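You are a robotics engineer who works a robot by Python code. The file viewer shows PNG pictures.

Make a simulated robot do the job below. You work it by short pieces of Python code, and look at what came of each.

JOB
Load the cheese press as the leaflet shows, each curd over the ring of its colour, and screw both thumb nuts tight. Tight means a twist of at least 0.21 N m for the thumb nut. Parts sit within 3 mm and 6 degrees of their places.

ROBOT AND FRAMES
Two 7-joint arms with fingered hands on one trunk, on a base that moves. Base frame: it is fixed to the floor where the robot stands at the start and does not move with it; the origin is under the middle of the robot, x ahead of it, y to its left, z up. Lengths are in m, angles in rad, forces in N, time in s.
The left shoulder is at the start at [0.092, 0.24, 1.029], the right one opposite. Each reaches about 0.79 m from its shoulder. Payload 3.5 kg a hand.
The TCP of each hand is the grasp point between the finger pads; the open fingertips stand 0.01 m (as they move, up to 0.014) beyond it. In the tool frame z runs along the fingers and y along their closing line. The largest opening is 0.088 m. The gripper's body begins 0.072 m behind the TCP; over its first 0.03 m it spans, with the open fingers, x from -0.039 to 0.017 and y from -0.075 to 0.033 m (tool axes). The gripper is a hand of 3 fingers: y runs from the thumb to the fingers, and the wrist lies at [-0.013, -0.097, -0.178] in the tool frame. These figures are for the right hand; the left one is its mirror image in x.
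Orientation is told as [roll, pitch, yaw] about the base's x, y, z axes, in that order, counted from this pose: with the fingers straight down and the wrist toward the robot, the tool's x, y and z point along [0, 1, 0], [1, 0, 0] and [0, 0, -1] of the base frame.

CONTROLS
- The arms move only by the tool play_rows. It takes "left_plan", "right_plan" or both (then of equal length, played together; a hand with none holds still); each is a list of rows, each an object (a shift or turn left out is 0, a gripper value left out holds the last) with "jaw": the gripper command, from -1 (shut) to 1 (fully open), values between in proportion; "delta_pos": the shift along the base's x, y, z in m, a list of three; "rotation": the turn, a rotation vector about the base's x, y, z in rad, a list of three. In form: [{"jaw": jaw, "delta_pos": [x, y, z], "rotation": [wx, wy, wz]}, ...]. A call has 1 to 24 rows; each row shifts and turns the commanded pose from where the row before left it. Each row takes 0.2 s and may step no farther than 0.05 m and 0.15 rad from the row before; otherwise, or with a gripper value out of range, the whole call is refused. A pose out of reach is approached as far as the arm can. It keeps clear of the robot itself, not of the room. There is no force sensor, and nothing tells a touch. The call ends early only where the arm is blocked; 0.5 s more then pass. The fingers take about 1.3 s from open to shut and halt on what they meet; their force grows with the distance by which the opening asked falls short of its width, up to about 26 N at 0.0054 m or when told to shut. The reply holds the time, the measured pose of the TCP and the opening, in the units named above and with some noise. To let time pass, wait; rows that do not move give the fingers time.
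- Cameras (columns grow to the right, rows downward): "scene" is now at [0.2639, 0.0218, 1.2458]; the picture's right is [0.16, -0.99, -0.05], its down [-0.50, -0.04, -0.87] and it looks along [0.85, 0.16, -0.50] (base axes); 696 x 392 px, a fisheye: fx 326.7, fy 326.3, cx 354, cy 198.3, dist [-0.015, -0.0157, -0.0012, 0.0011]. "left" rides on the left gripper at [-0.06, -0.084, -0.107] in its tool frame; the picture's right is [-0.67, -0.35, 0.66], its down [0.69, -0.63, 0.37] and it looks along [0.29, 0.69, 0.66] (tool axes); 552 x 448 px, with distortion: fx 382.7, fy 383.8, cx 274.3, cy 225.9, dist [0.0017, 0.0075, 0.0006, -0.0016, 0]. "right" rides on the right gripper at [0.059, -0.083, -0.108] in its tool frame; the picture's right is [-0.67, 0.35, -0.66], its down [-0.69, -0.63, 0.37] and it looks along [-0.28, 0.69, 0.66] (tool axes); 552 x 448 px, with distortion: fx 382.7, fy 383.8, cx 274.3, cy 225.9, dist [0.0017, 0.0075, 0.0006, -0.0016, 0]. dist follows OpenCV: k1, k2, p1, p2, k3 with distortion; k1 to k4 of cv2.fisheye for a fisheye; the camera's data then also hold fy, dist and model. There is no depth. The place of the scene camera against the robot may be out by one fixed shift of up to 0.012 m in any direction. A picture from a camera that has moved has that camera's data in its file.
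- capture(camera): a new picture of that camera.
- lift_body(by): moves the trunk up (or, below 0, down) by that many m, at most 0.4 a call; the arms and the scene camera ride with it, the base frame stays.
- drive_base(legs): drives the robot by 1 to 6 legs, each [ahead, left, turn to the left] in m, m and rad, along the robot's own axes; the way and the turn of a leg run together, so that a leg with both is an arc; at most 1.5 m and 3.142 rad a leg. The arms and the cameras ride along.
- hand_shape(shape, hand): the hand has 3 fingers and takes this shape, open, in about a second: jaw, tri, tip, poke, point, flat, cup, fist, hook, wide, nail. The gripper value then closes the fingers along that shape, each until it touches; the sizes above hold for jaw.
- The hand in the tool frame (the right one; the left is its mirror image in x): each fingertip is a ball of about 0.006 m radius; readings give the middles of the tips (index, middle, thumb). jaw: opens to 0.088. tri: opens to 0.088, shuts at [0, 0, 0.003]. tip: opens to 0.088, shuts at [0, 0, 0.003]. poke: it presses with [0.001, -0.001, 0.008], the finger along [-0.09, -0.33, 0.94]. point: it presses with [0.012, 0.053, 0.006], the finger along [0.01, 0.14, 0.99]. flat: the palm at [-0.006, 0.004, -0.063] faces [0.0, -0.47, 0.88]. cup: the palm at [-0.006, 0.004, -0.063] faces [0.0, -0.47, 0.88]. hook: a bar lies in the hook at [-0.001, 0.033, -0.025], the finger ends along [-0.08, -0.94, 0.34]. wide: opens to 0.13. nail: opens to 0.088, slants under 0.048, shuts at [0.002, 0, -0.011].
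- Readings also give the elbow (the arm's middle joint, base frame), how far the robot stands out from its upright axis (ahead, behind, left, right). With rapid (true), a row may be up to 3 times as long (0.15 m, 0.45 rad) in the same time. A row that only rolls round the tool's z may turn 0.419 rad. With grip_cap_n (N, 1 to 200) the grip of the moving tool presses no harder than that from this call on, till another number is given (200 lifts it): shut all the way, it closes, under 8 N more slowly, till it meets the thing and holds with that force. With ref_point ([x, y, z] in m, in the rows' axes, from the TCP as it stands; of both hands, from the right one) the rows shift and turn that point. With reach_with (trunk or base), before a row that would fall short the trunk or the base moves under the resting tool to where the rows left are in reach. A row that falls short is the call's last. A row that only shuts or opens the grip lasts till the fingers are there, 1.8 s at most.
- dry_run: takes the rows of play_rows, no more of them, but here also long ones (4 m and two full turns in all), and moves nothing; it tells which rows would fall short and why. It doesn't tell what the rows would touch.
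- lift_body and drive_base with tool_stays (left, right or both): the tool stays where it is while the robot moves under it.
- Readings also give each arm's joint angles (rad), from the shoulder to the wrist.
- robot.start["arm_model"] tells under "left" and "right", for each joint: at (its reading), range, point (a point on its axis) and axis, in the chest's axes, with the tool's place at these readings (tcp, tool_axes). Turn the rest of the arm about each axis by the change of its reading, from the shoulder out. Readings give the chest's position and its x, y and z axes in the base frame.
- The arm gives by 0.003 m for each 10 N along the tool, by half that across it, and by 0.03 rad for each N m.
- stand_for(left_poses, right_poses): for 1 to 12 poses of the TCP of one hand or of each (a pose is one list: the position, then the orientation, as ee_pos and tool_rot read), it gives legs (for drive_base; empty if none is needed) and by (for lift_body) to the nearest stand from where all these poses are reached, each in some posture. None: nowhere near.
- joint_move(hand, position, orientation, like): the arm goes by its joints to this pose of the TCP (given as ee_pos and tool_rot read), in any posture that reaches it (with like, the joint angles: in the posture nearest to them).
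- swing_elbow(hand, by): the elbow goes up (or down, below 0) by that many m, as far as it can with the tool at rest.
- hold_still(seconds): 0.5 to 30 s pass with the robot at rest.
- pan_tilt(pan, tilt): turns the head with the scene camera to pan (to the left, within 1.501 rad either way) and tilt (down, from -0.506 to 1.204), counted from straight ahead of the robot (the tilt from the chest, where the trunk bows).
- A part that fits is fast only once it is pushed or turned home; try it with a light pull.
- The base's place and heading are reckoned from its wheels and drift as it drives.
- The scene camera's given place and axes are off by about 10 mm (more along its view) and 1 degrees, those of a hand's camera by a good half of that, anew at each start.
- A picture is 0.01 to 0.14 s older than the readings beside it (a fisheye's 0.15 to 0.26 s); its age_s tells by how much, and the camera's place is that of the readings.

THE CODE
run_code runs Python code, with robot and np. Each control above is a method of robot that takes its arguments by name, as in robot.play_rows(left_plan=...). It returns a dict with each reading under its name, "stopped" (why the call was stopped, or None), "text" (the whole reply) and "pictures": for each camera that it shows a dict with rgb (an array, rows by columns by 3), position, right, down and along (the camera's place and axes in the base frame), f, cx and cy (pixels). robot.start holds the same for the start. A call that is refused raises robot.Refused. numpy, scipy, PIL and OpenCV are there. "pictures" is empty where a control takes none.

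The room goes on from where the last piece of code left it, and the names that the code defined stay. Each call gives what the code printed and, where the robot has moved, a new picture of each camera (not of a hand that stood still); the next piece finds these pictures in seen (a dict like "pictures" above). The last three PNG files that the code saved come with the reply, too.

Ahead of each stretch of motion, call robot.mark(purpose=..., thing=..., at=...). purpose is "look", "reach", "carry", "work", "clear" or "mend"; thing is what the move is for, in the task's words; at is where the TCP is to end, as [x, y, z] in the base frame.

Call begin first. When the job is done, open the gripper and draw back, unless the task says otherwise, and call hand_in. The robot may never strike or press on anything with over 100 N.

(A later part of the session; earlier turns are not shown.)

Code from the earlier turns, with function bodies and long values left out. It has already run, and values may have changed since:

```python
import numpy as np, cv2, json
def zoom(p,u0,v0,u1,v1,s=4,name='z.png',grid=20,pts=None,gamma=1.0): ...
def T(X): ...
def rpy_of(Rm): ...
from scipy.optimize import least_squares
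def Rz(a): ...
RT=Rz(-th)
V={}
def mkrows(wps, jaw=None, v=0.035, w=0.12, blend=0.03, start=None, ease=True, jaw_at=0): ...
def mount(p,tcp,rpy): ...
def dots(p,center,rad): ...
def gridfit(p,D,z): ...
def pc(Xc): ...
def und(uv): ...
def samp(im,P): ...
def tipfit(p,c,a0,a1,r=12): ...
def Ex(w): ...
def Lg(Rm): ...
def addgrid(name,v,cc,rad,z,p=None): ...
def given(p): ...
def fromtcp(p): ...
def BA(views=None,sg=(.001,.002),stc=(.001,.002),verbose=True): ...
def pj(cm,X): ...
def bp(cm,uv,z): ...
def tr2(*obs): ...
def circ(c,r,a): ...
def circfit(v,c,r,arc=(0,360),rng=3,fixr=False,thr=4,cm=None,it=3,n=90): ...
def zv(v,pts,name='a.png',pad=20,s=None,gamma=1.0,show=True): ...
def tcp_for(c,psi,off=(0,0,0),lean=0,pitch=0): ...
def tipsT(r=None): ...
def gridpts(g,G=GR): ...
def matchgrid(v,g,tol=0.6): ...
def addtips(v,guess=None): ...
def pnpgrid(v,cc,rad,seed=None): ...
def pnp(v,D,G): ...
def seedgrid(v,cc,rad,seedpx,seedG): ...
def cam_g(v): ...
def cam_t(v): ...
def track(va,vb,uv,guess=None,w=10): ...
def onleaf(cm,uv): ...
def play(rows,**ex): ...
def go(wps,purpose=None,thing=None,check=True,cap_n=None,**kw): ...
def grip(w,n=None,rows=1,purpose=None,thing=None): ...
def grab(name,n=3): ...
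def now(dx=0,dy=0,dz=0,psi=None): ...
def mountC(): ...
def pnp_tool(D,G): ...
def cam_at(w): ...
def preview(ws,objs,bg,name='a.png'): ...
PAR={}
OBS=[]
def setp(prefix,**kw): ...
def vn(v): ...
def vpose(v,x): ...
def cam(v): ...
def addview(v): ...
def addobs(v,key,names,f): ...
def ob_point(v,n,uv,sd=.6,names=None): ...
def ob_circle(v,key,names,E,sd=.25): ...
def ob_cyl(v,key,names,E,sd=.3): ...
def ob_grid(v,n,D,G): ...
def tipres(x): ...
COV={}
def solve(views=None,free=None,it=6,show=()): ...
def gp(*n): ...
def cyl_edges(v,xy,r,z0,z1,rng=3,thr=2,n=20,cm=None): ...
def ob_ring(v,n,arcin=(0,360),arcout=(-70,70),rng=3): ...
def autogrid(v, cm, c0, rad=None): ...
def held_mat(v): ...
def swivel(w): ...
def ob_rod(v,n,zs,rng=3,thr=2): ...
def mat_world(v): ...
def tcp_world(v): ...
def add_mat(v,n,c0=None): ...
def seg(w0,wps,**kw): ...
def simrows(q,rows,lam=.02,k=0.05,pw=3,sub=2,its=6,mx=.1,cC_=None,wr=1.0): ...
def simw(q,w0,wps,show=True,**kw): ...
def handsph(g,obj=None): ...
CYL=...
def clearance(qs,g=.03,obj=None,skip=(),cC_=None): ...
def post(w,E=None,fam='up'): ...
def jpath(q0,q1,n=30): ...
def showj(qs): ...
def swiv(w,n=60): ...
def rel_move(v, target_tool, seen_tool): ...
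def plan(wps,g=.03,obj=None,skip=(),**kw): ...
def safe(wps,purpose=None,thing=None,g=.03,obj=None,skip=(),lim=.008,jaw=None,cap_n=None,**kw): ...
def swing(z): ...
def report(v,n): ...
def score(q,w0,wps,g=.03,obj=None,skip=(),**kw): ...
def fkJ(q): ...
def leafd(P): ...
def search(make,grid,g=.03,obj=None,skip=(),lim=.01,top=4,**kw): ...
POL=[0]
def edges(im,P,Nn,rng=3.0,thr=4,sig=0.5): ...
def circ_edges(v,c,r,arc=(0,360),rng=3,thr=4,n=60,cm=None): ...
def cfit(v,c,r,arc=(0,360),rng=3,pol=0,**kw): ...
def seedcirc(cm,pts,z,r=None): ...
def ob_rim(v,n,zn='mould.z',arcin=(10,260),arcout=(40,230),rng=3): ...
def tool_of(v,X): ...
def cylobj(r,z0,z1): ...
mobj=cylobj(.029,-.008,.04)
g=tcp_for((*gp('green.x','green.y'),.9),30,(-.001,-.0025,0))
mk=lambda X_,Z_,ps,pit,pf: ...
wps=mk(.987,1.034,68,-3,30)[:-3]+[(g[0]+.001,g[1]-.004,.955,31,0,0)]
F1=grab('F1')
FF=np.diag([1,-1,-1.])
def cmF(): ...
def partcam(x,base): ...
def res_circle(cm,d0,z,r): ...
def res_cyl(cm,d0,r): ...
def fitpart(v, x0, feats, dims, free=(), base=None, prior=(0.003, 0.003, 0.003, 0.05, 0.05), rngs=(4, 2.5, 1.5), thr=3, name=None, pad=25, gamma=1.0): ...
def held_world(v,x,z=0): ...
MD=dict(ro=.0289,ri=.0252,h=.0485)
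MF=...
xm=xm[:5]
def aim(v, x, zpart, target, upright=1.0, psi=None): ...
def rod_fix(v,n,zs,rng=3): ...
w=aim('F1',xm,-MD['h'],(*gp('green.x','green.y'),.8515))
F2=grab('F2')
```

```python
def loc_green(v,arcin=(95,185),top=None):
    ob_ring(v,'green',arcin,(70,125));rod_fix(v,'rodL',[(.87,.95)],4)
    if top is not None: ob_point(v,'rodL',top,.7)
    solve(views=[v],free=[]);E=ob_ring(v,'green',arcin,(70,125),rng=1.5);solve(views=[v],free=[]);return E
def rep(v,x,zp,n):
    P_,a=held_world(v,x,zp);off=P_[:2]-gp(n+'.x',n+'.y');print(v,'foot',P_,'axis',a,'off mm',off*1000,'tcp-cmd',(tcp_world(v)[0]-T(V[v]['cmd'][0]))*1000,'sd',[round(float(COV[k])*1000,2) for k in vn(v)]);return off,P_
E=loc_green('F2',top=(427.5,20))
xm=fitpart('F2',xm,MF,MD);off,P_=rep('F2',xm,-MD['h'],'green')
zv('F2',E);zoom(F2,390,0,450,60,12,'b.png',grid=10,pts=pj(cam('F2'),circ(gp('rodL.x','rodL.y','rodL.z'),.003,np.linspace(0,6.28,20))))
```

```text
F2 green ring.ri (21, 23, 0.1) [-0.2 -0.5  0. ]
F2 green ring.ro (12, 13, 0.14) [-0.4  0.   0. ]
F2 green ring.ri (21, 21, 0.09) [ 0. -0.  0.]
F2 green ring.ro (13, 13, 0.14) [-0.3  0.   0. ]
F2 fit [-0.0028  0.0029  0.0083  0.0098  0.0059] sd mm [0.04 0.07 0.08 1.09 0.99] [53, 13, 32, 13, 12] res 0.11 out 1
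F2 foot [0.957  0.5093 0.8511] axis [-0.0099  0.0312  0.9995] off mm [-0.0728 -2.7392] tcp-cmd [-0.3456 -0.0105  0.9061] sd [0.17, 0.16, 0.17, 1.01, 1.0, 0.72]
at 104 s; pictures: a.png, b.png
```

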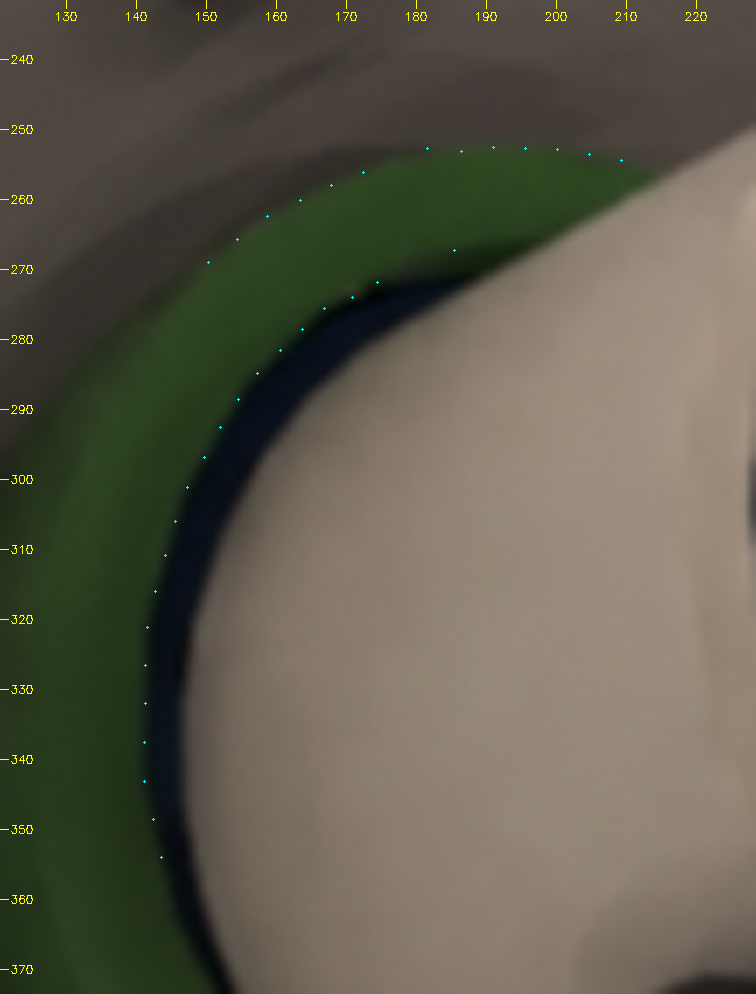

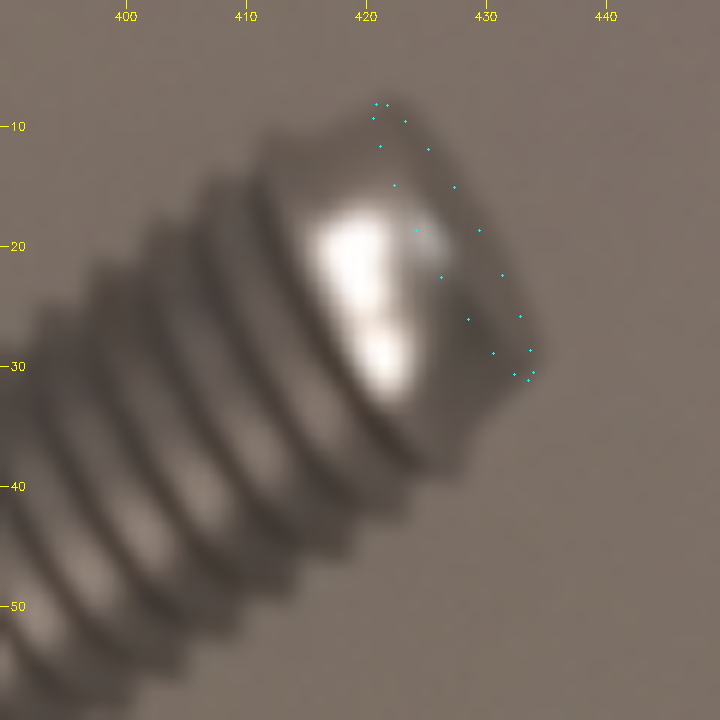

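```python
w=aim('F2',xm,-MD['h'],(*gp('green.x','green.y'),.8503),upright=.5);print(w)
go([w],v=.01)
F3=grab('F3');E=loc_green('F3',(110,185))
xm=fitpart('F3',xm,MF,MD);off,P_=rep('F3',xm,-MD['h'],'green');zoom(F3,100,230,280,448,5,'a.png',gamma=.7)
```

```text
(np.float64(0.9583359248719422), np.float64(0.516585361906932), np.float64(0.8889502453546259), np.float64(30.99824790115278), np.float64(0.5273263317229075), np.float64(-0.22288952869346268))
t 104.7 stop None TCP [0.958  0.5173 0.8898] rp [-0.008 -0.003] psi 30.8 gap 0.0494 q [0.899, 1.353, -1.984, 1.154, 0.501, -0.271, 2.187] E [0.759 0.337 1.301] clr 0.093
   cmd [0.9583 0.5166 0.889 ] err mm/mrad [-0.4  0.7  0.8  0.6  1.4 -4. ]
F3 green ring.ri (19, 19, 0.08) [ 0.5 -0.8  0. ]
F3 green ring.ro (11, 12, 0.13) [-1.3  0.6  0. ]
poor: [('F3', 'greenring.ro', 4.2)]
poor: [('F3', 'greenring.ro', 4.2)]
F3 green ring.ri (19, 19, 0.09) [-0.1 -0.3  0. ]
F3 green ring.ro (12, 12, 0.14) [-1.4  0.5  0. ]
poor: [('F3', 'greenring.ro', 4.1)]
F3 fit [-0.0032  0.0028  0.0083  0.0094  0.001 ] sd mm [0.04 0.07 0.08 1.09 1.02] [53, 13, 32, 13, 12] res 0.09 out 0
F3 foot [0.9571 0.5122 0.8478] axis [0.0016 0.0075 1.    ] off mm [0.0608 0.1985] tcp-cmd [-0.3415  0.1956 -1.628 ] sd [0.24, 0.17, 0.39, 1.05, 1.04, 0.87]
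at 105 s; pictures: scene, a.png
```

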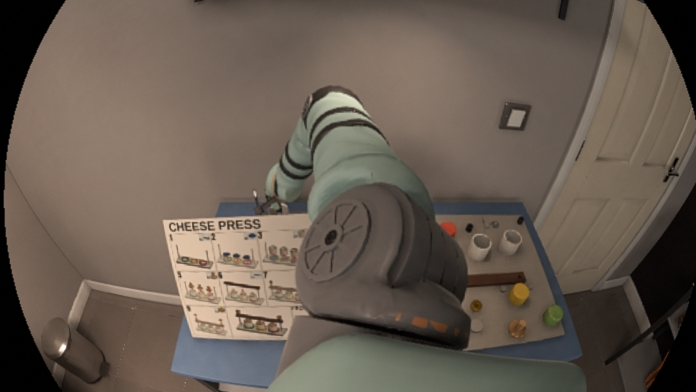

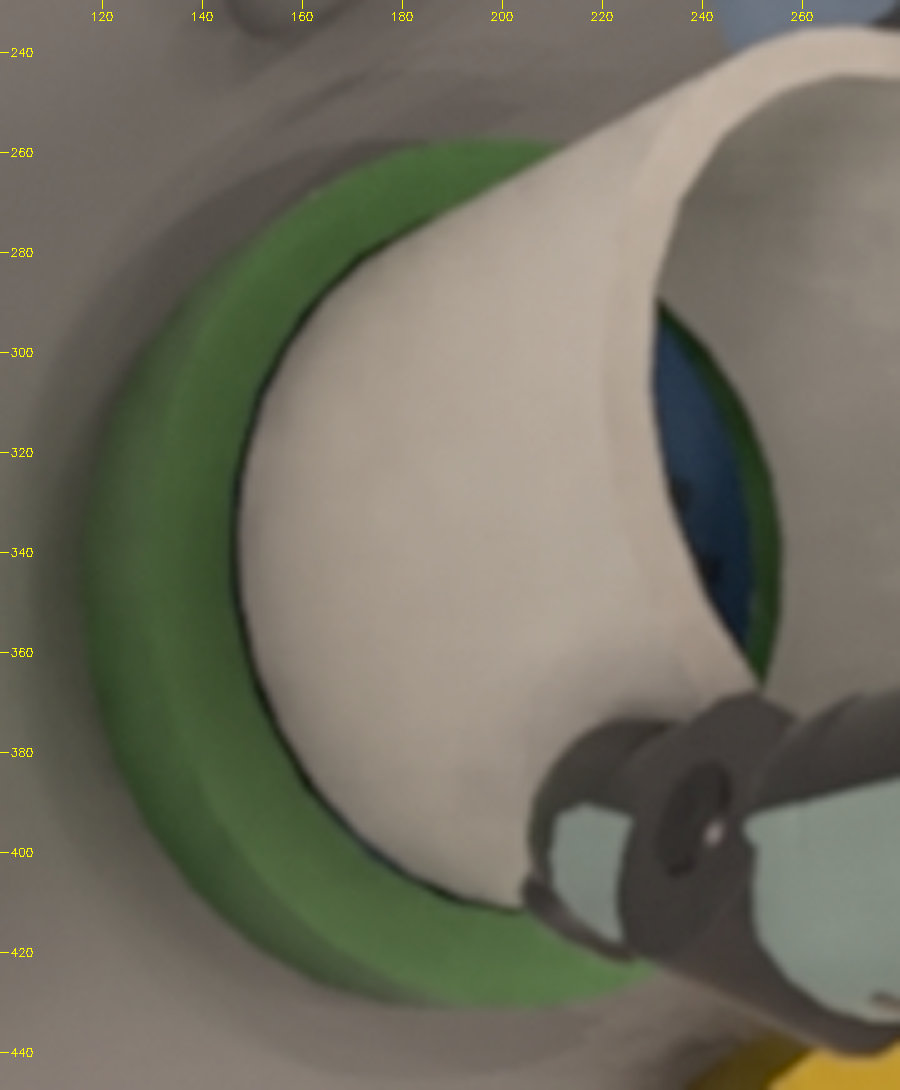

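```python
OBS[:]=[o for o in OBS if not(o['v']=='F3' and o['key']=='greenring.ri')]
go([now(dz=-.008)],v=.004)
F4=grab('F4');ob_ring('F4','green',None,(75,125));rod_fix('F4','rodL',[(.87,.95)],4);solve(views=['F4'],free=[])
MFt=[MF[0],MF[1],MF[4]]
x4=fitpart('F4',xm,MFt,MD);off,P_=rep('F4',x4,-MD['h'],'green');zoom(F4,100,180,360,448,4,'a.png',gamma=.7)
```

```text
t 105.9 stop None TCP [0.9572 0.5159 0.8826] rp [-0.008 -0.003] psi 30.8 gap 0.0493 q [0.871, 1.332, -1.96, 1.127, 0.487, -0.267, 2.196] E [0.759 0.34  1.293] clr 0.089
   cmd [0.9583 0.5166 0.881 ] err mm/mrad [-1.1 -0.7  1.6  0.6  1.4 -4. ]
F4 green ring.ro (11, 13, 0.17) [-0.5 -0.4  0. ]
F4 fit [-0.0035  0.0027  0.0082  0.0017 -0.0051] sd mm [0.25 0.51 0.59 5.51 2.27] [53, 15, 12] res 0.12 out 1
F4 foot [0.957  0.5118 0.8418] axis [-0.0032  0.0015  1.    ] off mm [-0.0774 -0.2534] tcp-cmd [-0.9397 -0.4066  0.457 ] sd [0.29, 0.18, 0.43, 1.03, 1.02, 0.88]
at 106 s; pictures: scene, right, a.png
```

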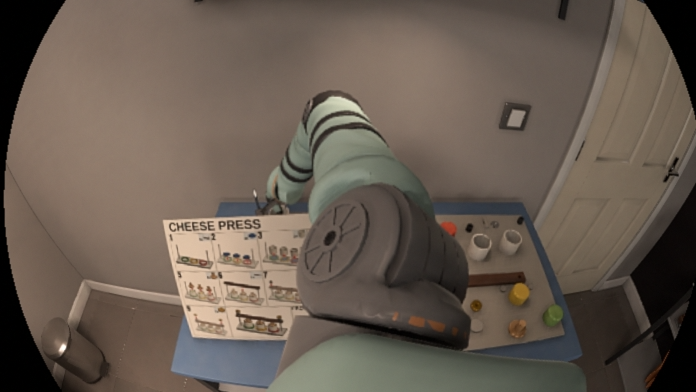

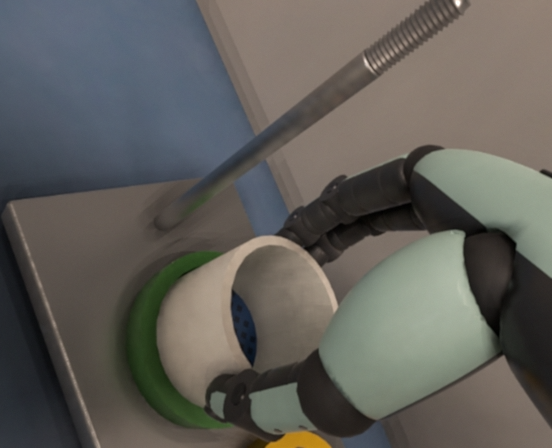

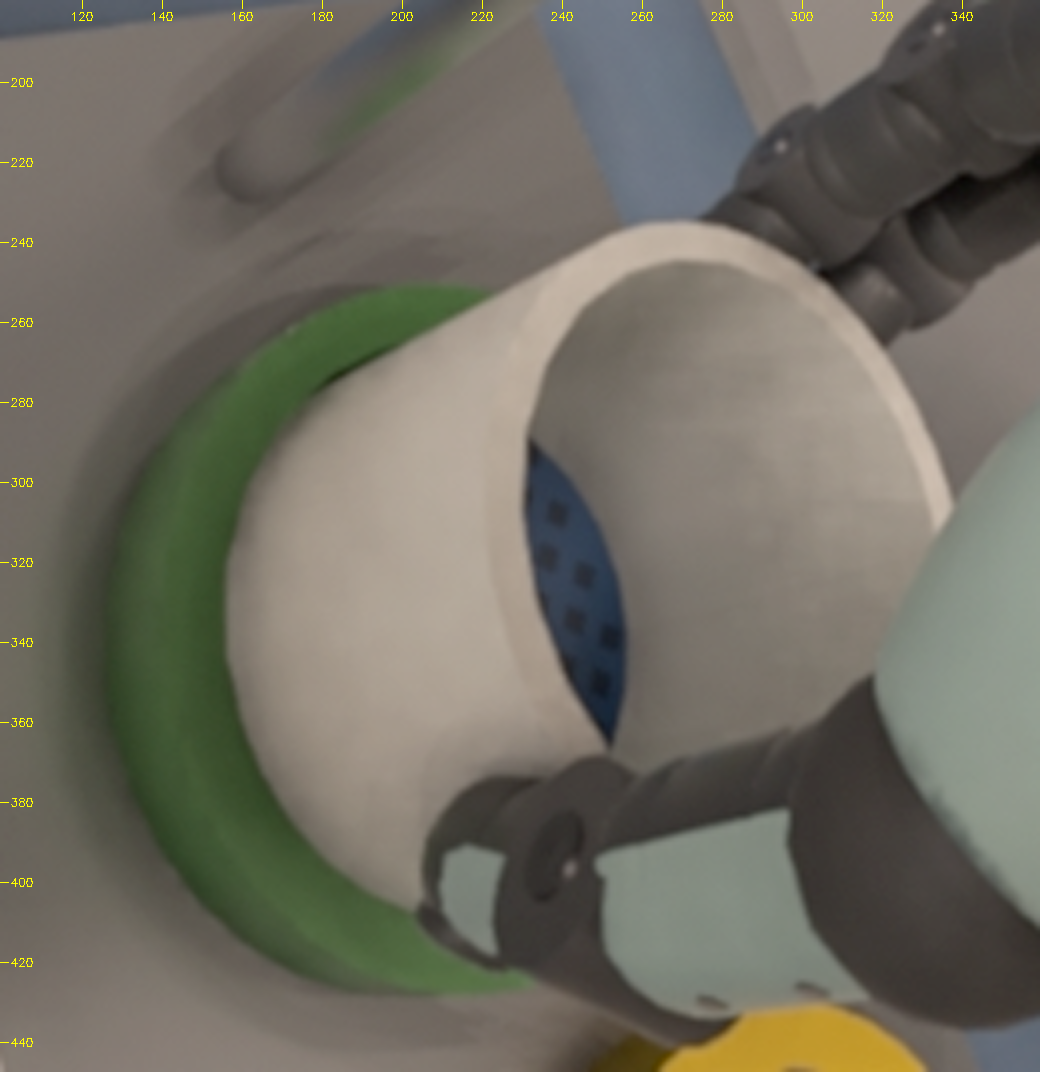

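```python
grip(.070,200,purpose='clear',thing='mould');F5=grab('F5')
CYL['mG']=(.957,.512,.891,.029)
x,y,z,*_=now();tg=(.855,-.043,.905,10)
mk=lambda X_,Z_,ps,pit,p2:[(x,y,.925,31),(x,y-.008,.96,33,0,pit/2),(x+.008,.44,.995,(ps+30)/2,0,pit),(X_,.34,Z_,ps-4,0,pit/2),(X_,.25,Z_,ps),(.92,.10,.975,p2),(tg[0]+.003,tg[1]+.01,.935,tg[3]+3),tg]
res=search(mk,[(.975,.99),(1.005,),(65,78),(-5,-4,-3,-2,-1,0,1),(45,)],g=.035,skip=('mG',),blend=.012,v=.04,top=8)
```

```text
t 107.1 stop None TCP [0.9571 0.5168 0.8812] rp [-0.008 -0.003] psi 30.8 gap 0.0705 q [0.869, 1.332, -1.96, 1.127, 0.485, -0.267, 2.196] E [0.759 0.34  1.293] clr 0.089
   cmd [0.9583 0.5166 0.881 ] err mm/mrad [-1.3  0.2  0.2  0.6  1.4 -4. ]
[[0.0053, 0.0404, 0.004], [-0.0083, 0.0412, 0.0031], [0.0006, -0.0414, 0.0021]]
0.24 (0.99, 1.005, 78, 1, 45) 0.24 0.39 [-0.28  1.44 -2.08  1.17  1.76  1.24  0.63  0.72  0.13  1.27] {'leaf': (0.032, 0, 16), 'wall': (0.021, 9, 11), 'rodR': (0.023, 8, 2), 'rodL': (0.024, 0, 5), 'm2': (0.016, 21, 0)}
0.25 (0.99, 1.005, 78, 0, 45) 0.25 0.43 [-0.36  1.46 -1.94  1.18  1.72  1.19  0.62  0.72  0.12  1.28] {'leaf': (0.032, 0, 16), 'wall': (0.021, 8, 11), 'rodR': (0.023, 8, 2), 'rodL': (0.024, 0, 5), 'm2': (0.016, 21, 0)}
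0.25 (0.975, 1.005, 78, 1, 45) 0.25 0.39 [-0.26  1.43 -2.11  1.17  1.76  1.25  0.63  0.72  0.13  1.27] {'leaf': (0.032, 0, 16), 'wall': (0.036, 10, 14), 'rodR': (0.017, 8, 2), 'rodL': (0.024, 0, 5), 'm2': (0.016, 21, 0)}
0.26 (0.975, 1.005, 78, 0, 45) 0.26 0.43 [-0.34  1.45 -1.97  1.18  1.73  1.2   0.62  0.72  0.13  1.28] {'leaf': (0.032, 0, 16), 'wall': (0.036, 10, 14), 'rodR': (0.017, 8, 2), 'rodL': (0.024, 0, 5), 'm2': (0.016, 21, 0)}
0.27 (0.99, 1.005, 65, 1, 45) 0.27 0.38 [-0.26  1.43 -2.12  1.17  1.77  1.26  0.63  0.72  0.13  1.27] {'leaf': (0.033, 0, 16), 'wall': (0.021, 8, 11), 'rodR': (0.021, 7, 2), 'rodL': (0.024, 0, 5), 'm2': (0.016, 19, 0)}
0.27 (0.99, 1.005, 78, -1, 45) 0.27 0.47 [-0.49  1.47 -1.74  1.18  1.68  1.13  0.61  0.72  0.11  1.29] {'leaf': (0.032, 0, 16), 'wall': (0.021, 8, 11), 'rodR': (0.023, 8, 2), 'rodL': (0.024, 0, 5), 'm2': (0.016, 21, 0)}
0.29 (0.975, 1.005, 78, -1, 45) 0.29 0.47 [-0.47  1.47 -1.77  1.18  1.69  1.14  0.61  0.72  0.12  1.29] {'leaf': (0.032, 0, 16), 'wall': (0.036, 10, 14), 'rodR': (0.017, 8, 2), 'rodL': (0.024, 0, 5), 'm2': (0.016, 21, 0)}
0.3 (0.975, 1.005, 65, 1, 45) 0.3 0.38 [-0.24  1.43 -2.15  1.17  1.77  1.27  0.63  0.73  0.14  1.27] {'leaf': (0.032, 0, 16), 'wall': (0.036, 8, 11), 'rodR': (0.018, 7, 2), 'rodL': (0.024, 0, 5), 'm2': (0.016, 19, 0)}
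at 107 s; pictures: scene, right
```

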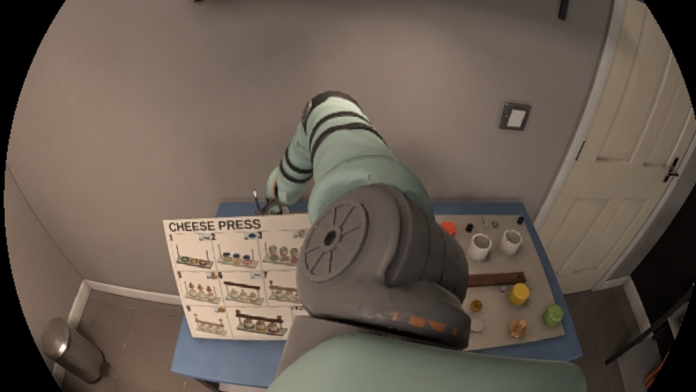

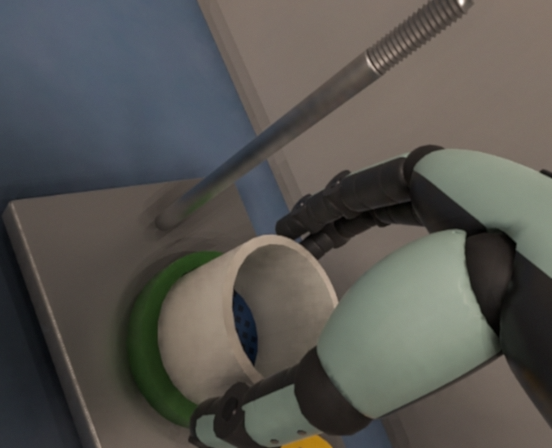

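```python
safe(mk(.98,1.005,70,0,45),'reach','mould',g=.035,skip=('mG',),blend=.012,v=.04,jaw=.076,jaw_at=8)
G1=grab('G1');zoom(G1,0,100,380,448,3,'a.png')
```

```text
plan n 20 end q [-0.35  1.45 -1.97  1.18  1.73  1.2   0.62] E [0.72 0.13 1.28] maxdq 0.32 mg 0.43 err 0.000 {'leaf': (0.033, 0, 16), 'wall': (0.031, 8, 11), 'rodR': (0.017, 7, 2), 'rodL': (0.024, 0, 5), 'm2': (0.016, 19, 0)}
t 112.3 stop None TCP [ 0.8534 -0.0444  0.9047] rp [-0.001 -0.003] psi 10.0 gap 0.0759 q [-0.298, 1.443, -2.047, 1.18, 1.752, 1.23, 0.616] E [0.725 0.137 1.279] clr 0.246
   cmd [ 0.855 -0.043  0.905] err mm/mrad [-1.6 -1.4 -0.3 -0.5 -3.1 -0.5]
at 112 s; pictures: scene, right, a.png
```

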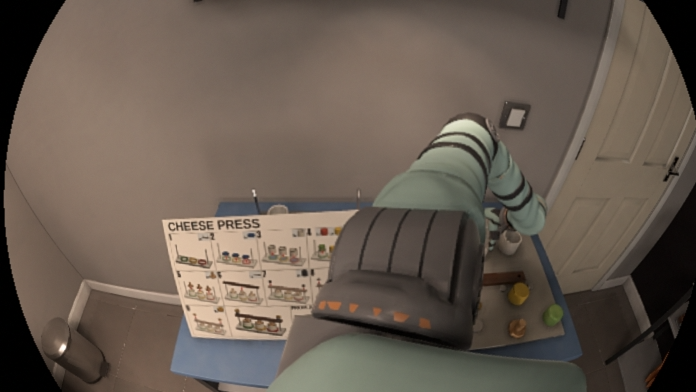

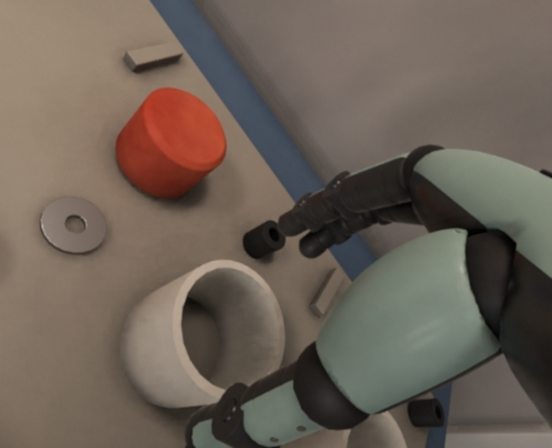

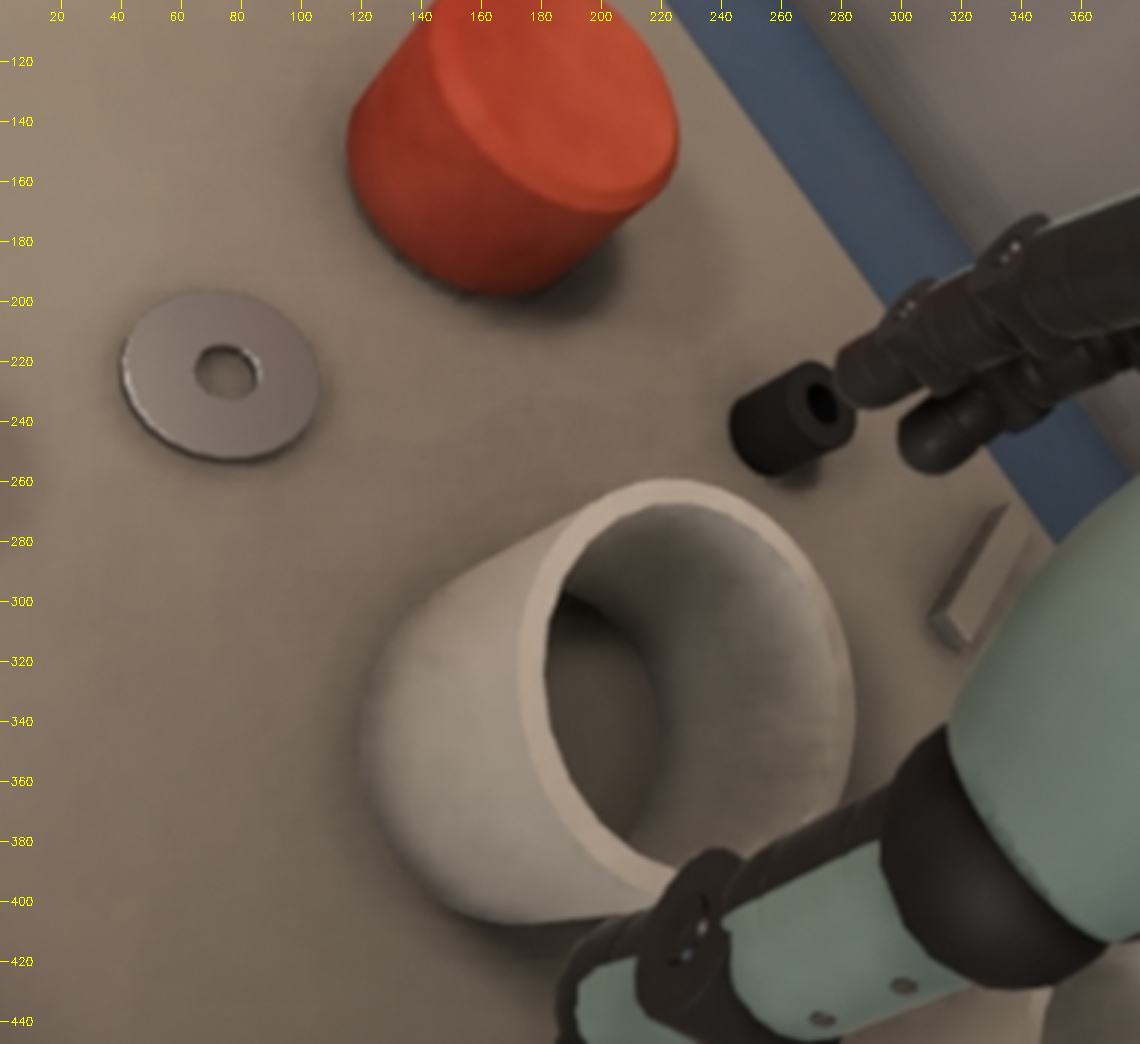

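```python
def find_mould(v,n,seeds):
    c0,_=seedcirc(cam(v),seeds,PAR['mould.z'],PAR['mould.ri']);setp(n+'.',x=c0[0],y=c0[1]);E=ob_rim(v,n,arcin=[(-50,200)],arcout=[(-50,90)]);solve(views=[v],free=[n+'.x',n+'.y'],show=(n+'.',));return E
E=find_mould('G1','m2',[(225,267.5),(181,322),(208,378),(279,335)]);zv('G1',E)
d=rel_move('G1',(-.0012,-.0018,-.0085),tool_of('G1',gp('m2.x','m2.y','mould.z')));print(d)
CYL.pop('m2')
go([now(d[0],d[1],-.012),now(*d)],'reach','mould',v=.015,blend=.006)
G2=grab('G2');grip(0,12);G3=grab('G3')
xm=fitpart('G3',np.array([-.001,.0025,.0085,0,0]),MFt,MD,name='b.png')
```

```text
G1 m2 mould.ri (45, 46, 0.07) [-0.5 -0.1  0. ]
G1 m2 mould.ro (35, 35, 0.05) [-0.1  0.1  0. ]
m2. {'x': (np.float64(0.8556), 0.59), 'y': (np.float64(-0.0487), 0.58)}
[ 0.0034 -0.0029 -0.0359]
t 113.4 stop None TCP [ 0.8587 -0.0487  0.868 ] rp [-0.001 -0.003] psi 10.0 gap 0.0759 q [-0.319, 1.318, -2.025, 0.998, 1.787, 1.162, 0.688] E [0.709 0.124 1.245] clr 0.235
   cmd [ 0.8584 -0.0459  0.8691] err mm/mrad [ 0.4 -2.8 -1.1 -0.5 -3.1 -0.5]
t 114.9 stop None TCP [ 0.8588 -0.0485  0.8682] rp [-0.001 -0.005] psi 10.0 gap 0.0518 q [-0.319, 1.318, -2.025, 1.002, 1.789, 1.162, 0.684] E [0.71  0.124 1.248] clr 0.237
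   cmd [ 0.8584 -0.0459  0.8691] err mm/mrad [ 0.4 -2.6 -0.9 -0.1 -5.1 -0.5]
[[0.0048, 0.0325, 0.0029], [-0.0087, 0.0314, 0.0029], [0.0002, -0.0331, 0.0032]]
G3 fit [-0.0013  0.0007  0.0074 -0.0038  0.001 ] sd mm [0.28 0.62 0.71 6.51 2.5 ] [38, 15, 12] res 0.12 out 1
at 115 s; pictures: scene, right, a.png, b.png
```

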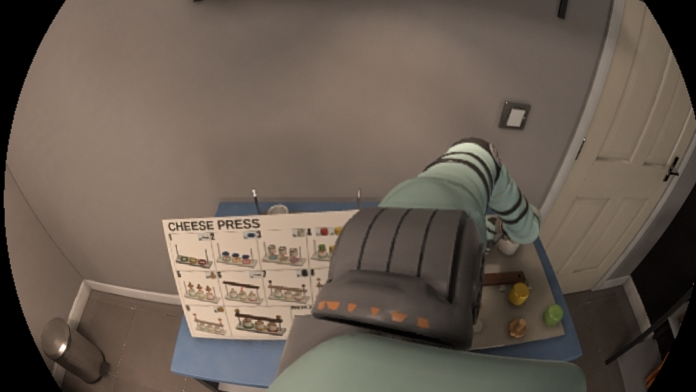

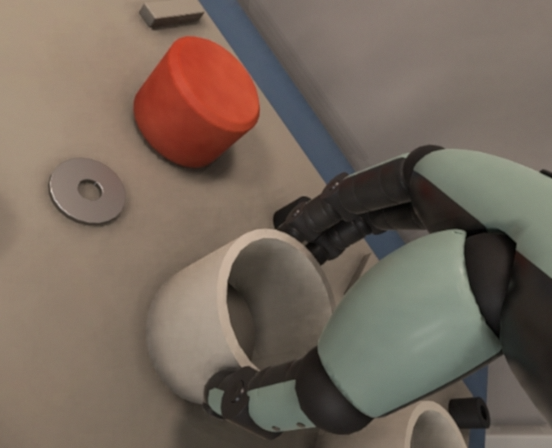

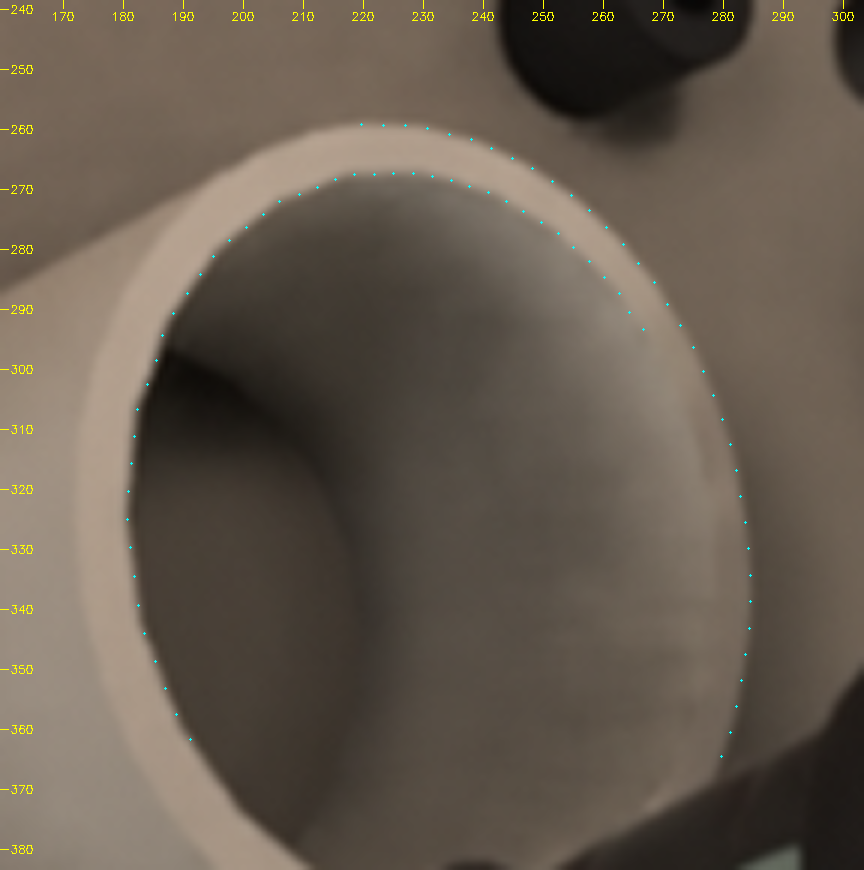

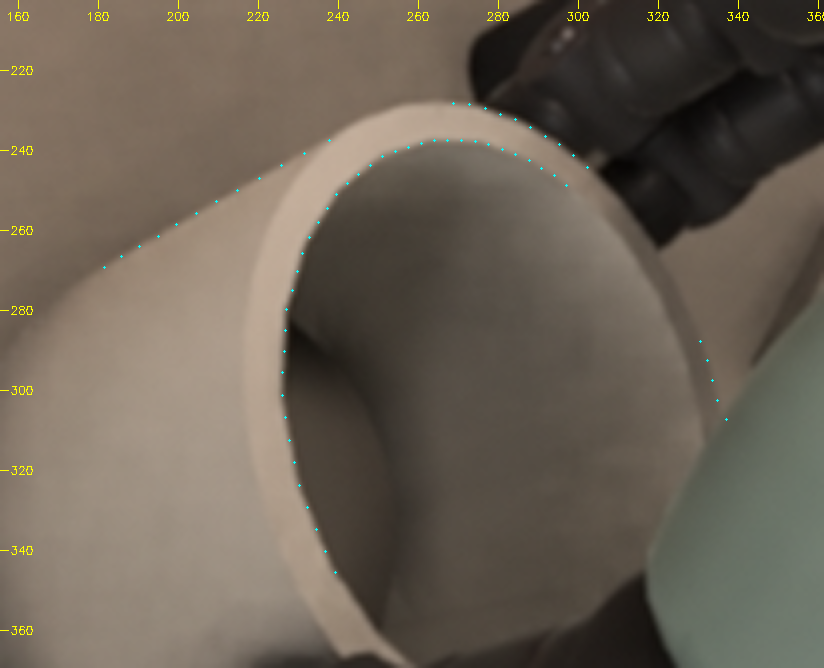

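```python
x,y,z,*_=now()
def mk(X_,ps,pit,pf):
    g=tcp_for((*gp('yel.x','yel.y'),.9),pf,(-.0013,-.001,0))
    return [(x,y,z+.045,10),(x+.02,y+.06,.96,25),(X_-.03,.16,1.02,ps-10),(X_,.25,1.034,ps),(X_,.33,1.032,ps-2,0,pit),(g[0]+.008,g[1]-.012,.985,(ps+pf)/2,0,pit/2),(g[0]+.001,g[1]+.001,.94,pf),(g[0]+.001,g[1]+.001,.882,pf)]
res=search(mk,[(.975,.988),(62,72),(-3,0,3),(50,55,60)],obj=mobj,blend=.012,v=.04,top=8)
```

```text
0.22 (0.988, 62, 0, 55) 0.16 0.54 [ 0.27  1.47 -1.29  1.12  0.48  0.17  1.34  0.76  0.24  1.28] {'leaf': (0.036, 18, 16), 'wall': (0.023, 11, 11), 'table': (0.012, 18, 39), 'rodR': (0.016, 11, 34), 'm3': (0.038, 0, 30), 'cred': (0.042, 2, 35), 'mG': (0.016, 18, 3)}
0.22 (0.988, 62, -3, 55) 0.16 0.54 [ 0.31  1.48 -1.35  1.12  0.61  0.18  1.23  0.76  0.24  1.28] {'leaf': (0.036, 18, 16), 'wall': (0.024, 10, 11), 'table': (0.012, 18, 39), 'rodR': (0.016, 11, 34), 'm3': (0.038, 0, 30), 'cred': (0.042, 2, 35), 'mG': (0.016, 18, 3)}
0.22 (0.988, 62, 0, 50) 0.16 0.54 [ 0.23  1.48 -1.21  1.16  0.52  0.06  1.39  0.76  0.23  1.28] {'leaf': (0.034, 18, 16), 'wall': (0.023, 11, 11), 'table': (0.012, 18, 39), 'rodR': (0.016, 11, 34), 'm3': (0.038, 0, 30), 'cred': (0.042, 2, 35), 'mG': (0.018, 18, 3)}
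0.22 (0.988, 72, 3, 50) 0.21 0.54 [ 0.22  1.48 -1.2   1.16  0.45  0.06  1.46  0.76  0.23  1.28] {'leaf': (0.034, 19, 16), 'wall': (0.022, 12, 11), 'table': (0.012, 19, 39), 'rodR': (0.016, 12, 41), 'm3': (0.038, 0, 30), 'cred': (0.042, 2, 36), 'mG': (0.018, 19, 3)}
0.22 (0.988, 62, -3, 50) 0.16 0.54 [ 0.26  1.48 -1.26  1.16  0.73  0.07  1.2   0.76  0.24  1.28] {'leaf': (0.034, 18, 16), 'wall': (0.024, 10, 11), 'table': (0.012, 18, 39), 'rodR': (0.016, 11, 34), 'm3': (0.038, 0, 30), 'cred': (0.042, 2, 35), 'mG': (0.018, 18, 3)}
0.25 (0.988, 62, 3, 55) 0.25 0.54 [ 0.23  1.47 -1.22  1.12  0.33  0.16  1.46  0.76  0.24  1.28] {'leaf': (0.036, 18, 16), 'wall': (0.021, 12, 11), 'table': (0.012, 18, 39), 'rodR': (0.016, 11, 34), 'm3': (0.038, 0, 30), 'cred': (0.042, 2, 35), 'mG': (0.016, 18, 3)}
0.25 (0.988, 62, 3, 50) 0.25 0.54 [ 0.21  1.47 -1.18  1.16  0.32  0.06  1.59  0.76  0.23  1.28] {'leaf': (0.034, 18, 16), 'wall': (0.021, 12, 11), 'table': (0.012, 18, 39), 'rodR': (0.016, 11, 34), 'm3': (0.038, 0, 30), 'cred': (0.042, 2, 35), 'mG': (0.018, 18, 3)}
0.28 (0.975, 62, 0, 55) 0.15 0.54 [ 0.26  1.47 -1.27  1.12  0.44  0.17  1.38  0.76  0.24  1.28] {'leaf': (0.036, 18, 16), 'wall': (0.036, 11, 11), 'table': (0.012, 18, 39), 'rodR': (0.015, 11, 34), 'm3': (0.038, 0, 30), 'cred': (0.041, 2, 35), 'mG': (0.016, 18, 3)}
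at 115 s; pictures: none, as the robot has not moved
```

```python
wps=mk(.985,62,0,55);wps[-1]=(*wps[-1][:2],.899,55)
safe(wps,'carry','mould',obj=mobj,blend=.012,v=.04)
H1=grab('H1');zoom(H1,0,0,400,448,3,'a.png',gamma=.8)
```

```text
plan n 18 end q [ 0.28  1.53 -1.29  1.18  0.48  0.15  1.36] E [0.76 0.24 1.3 ] maxdq 0.15 mg 0.54 err 0.000 {'leaf': (0.038, 17, 16), 'wall': (0.026, 11, 11), 'table': (0.019, 0, 39), 'rodR': (0.014, 11, 41), 'm3': (0.038, 0, 30), 'cred': (0.042, 2, 36), 'mG': (0.019, 17, 0)}
t 119.1 stop None TCP [0.9565 0.4292 0.8983] rp [0.001 0.002] psi 54.8 gap 0.0489 q [0.284, 1.539, -1.299, 1.19, 0.478, 0.154, 1.372] E [0.761 0.24  1.297] clr 0.107
   cmd [0.9574 0.4297 0.899 ] err mm/mrad [-0.9 -0.4 -0.7 -1.1  2.  -3.9]
at 119 s; pictures: scene, right, a.png
```

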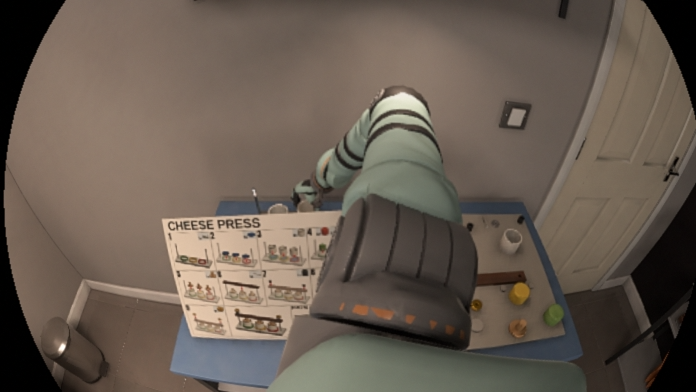

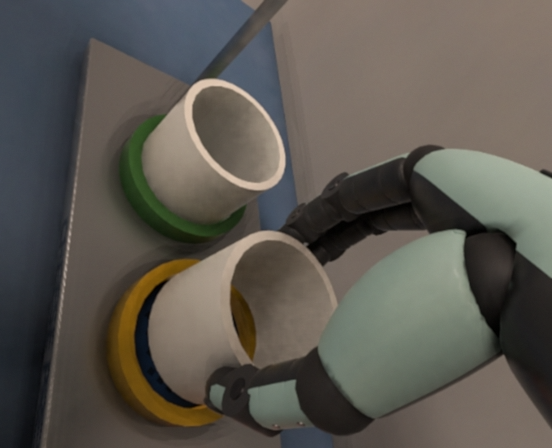

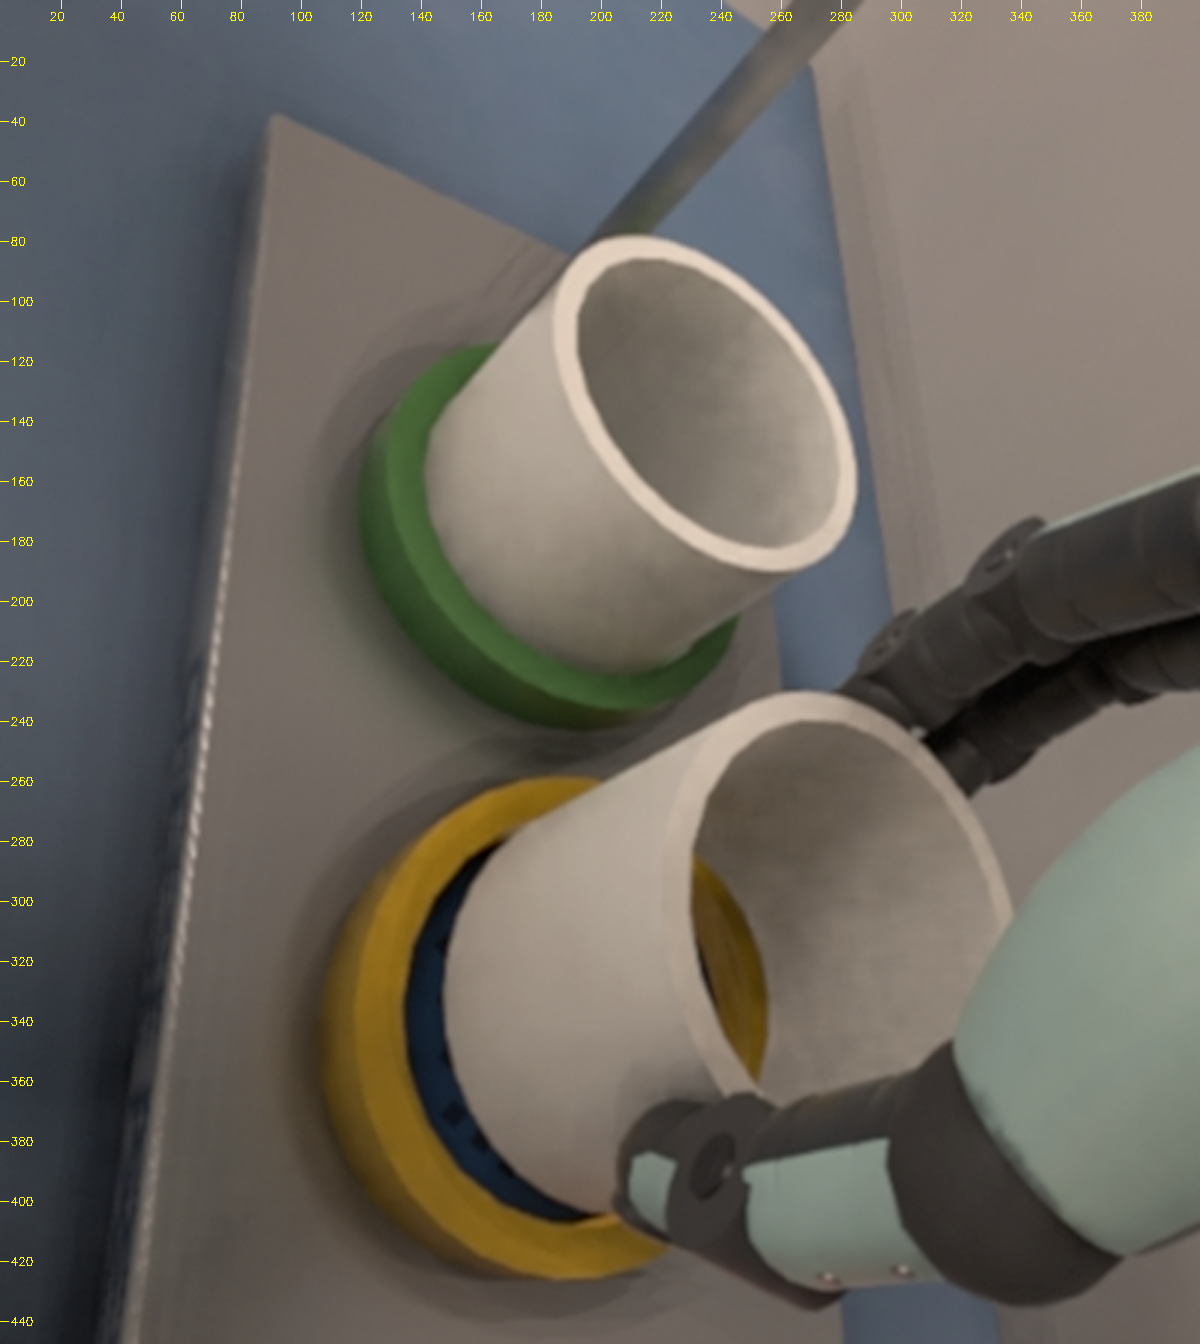

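```python
setp('mG.',x=PAR['green.x'],y=PAR['green.y']);PAR['mp.z']=.890
def loc(v,rings=(),rims=(),rods=(),free=(),mats=()):
    for k in range(2):
        for n in mats:
            if k==0: add_mat(v,n)
        for n,ai,ao in rings: ob_ring(v,n,ai,ao,rng=(3.5,1.5)[k])
        for n,ai,ao in rims: ob_rim(v,n,'mp.z',ai,ao,rng=(4,1.5)[k])
        for n,zs in rods: ob_rod(v,n,zs,(3.5,1.5)[k])
        solve(views=[v],free=list(free))
import io,contextlib
def quiet(f,*a,**k):
    b=io.StringIO()
    with contextlib.redirect_stdout(b): r=f(*a,**k)
    t=[l for l in b.getvalue().split('\n') if l];print('\n'.join(t[len(t)//2:]));return r
quiet(loc,'H1',[('yel',(115,235),(80,120)),('green',(130,240),None)],[('mG',(0,360),(-90,90))],[('rodL',[(.875,.915)])],free=('mG.x','mG.y','mp.z'))
print(gp('mG.x','mG.y','mp.z'),gp('green.x','green.y'))
xm=fitpart('H1',xm,MF,MD);off,P_=rep('H1',xm,-MD['h'],'yel')
w=aim('H1',xm,-MD['h'],(*gp('yel.x','yel.y'),.8508),upright=.5);print(w)
go([w],v=.005)
H2=grab('H2')
quiet(loc,'H2',[('yel',None,(80,120)),('green',(130,240),None)],[('mG',(0,360),(-90,90))],[('rodL',[(.875,.91)])])
xm=fitpart('H2',xm,MF,MD);off,P_=rep('H2',xm,-MD['h'],'yel');zoom(H2,100,230,280,448,5,'a.png',gamma=.7)
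```

```text
H1 yel ring.ri (30, 30, 0.08) [ 0.  -0.1  0. ]
H1 yel ring.ro (10, 10, 0.06) [-0.1  0.1  0. ]
H1 green ring.ri (25, 25, 0.11) [-0.1  0.1  0. ]
H1 mG mould.ri (90, 90, 0.08) [-0. -0.  0.]
H1 mG mould.ro (45, 45, 0.06) [0.1 0.1 0. ]
[0.956  0.5114 0.8902] [0.9571 0.512 ]
H1 fit [-0.0022  0.0014  0.0084 -0.0003 -0.0092] sd mm [0.03 0.07 0.08 1.08 1.  ] [54, 14, 32, 12, 12] res 0.10 out 2
H1 foot [0.9572 0.4272 0.8585] axis [ 0.0095 -0.0049  0.9999] off mm [0.3568 0.1428] tcp-cmd [-0.6936 -0.2761 -1.0572] sd [0.16, 0.17, 0.22, 0.93, 0.94, 0.61]
(np.float64(0.9568088945391776), np.float64(0.4296085394055634), np.float64(0.8912965600036487), np.float64(55.00010683736304), np.float64(0.30409027547099526), np.float64(-0.04025985619578241))
t 120.8 stop None TCP [0.9539 0.4287 0.891 ] rp [-0.006 -0.001] psi 54.8 gap 0.0489 q [0.248, 1.518, -1.25, 1.185, 0.49, 0.134, 1.344] E [0.759 0.237 1.295] clr 0.101
   cmd [0.9568 0.4296 0.8913] err mm/mrad [-3.  -0.9 -0.3 -0.2 -0.7 -3.9]
H2 yel ring.ro (10, 10, 0.07) [-0. -0.  0.]
H2 green ring.ri (27, 28, 0.11) [-0.1  0.1  0. ]
H2 mG mould.ri (90, 90, 0.07) [ 0. -0.  0.]
H2 mG mould.ro (45, 45, 0.07) [0.  0.1 0. ]
H2 fit [-0.0022  0.0012  0.0083  0.0003 -0.0078] sd mm [0.04 0.07 0.08 1.2  1.28] [53, 14, 32, 13, 12] res 0.12 out 0
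H2 foot [0.9561 0.4271 0.8514] axis [ 0.0014 -0.002   1.    ] off mm [-0.7792  0.0073] tcp-cmd [-1.7493 -0.3232 -0.3779] sd [0.17, 0.15, 0.16, 0.91, 0.93, 0.74]
at 121 s; pictures: scene, right, a.png
```

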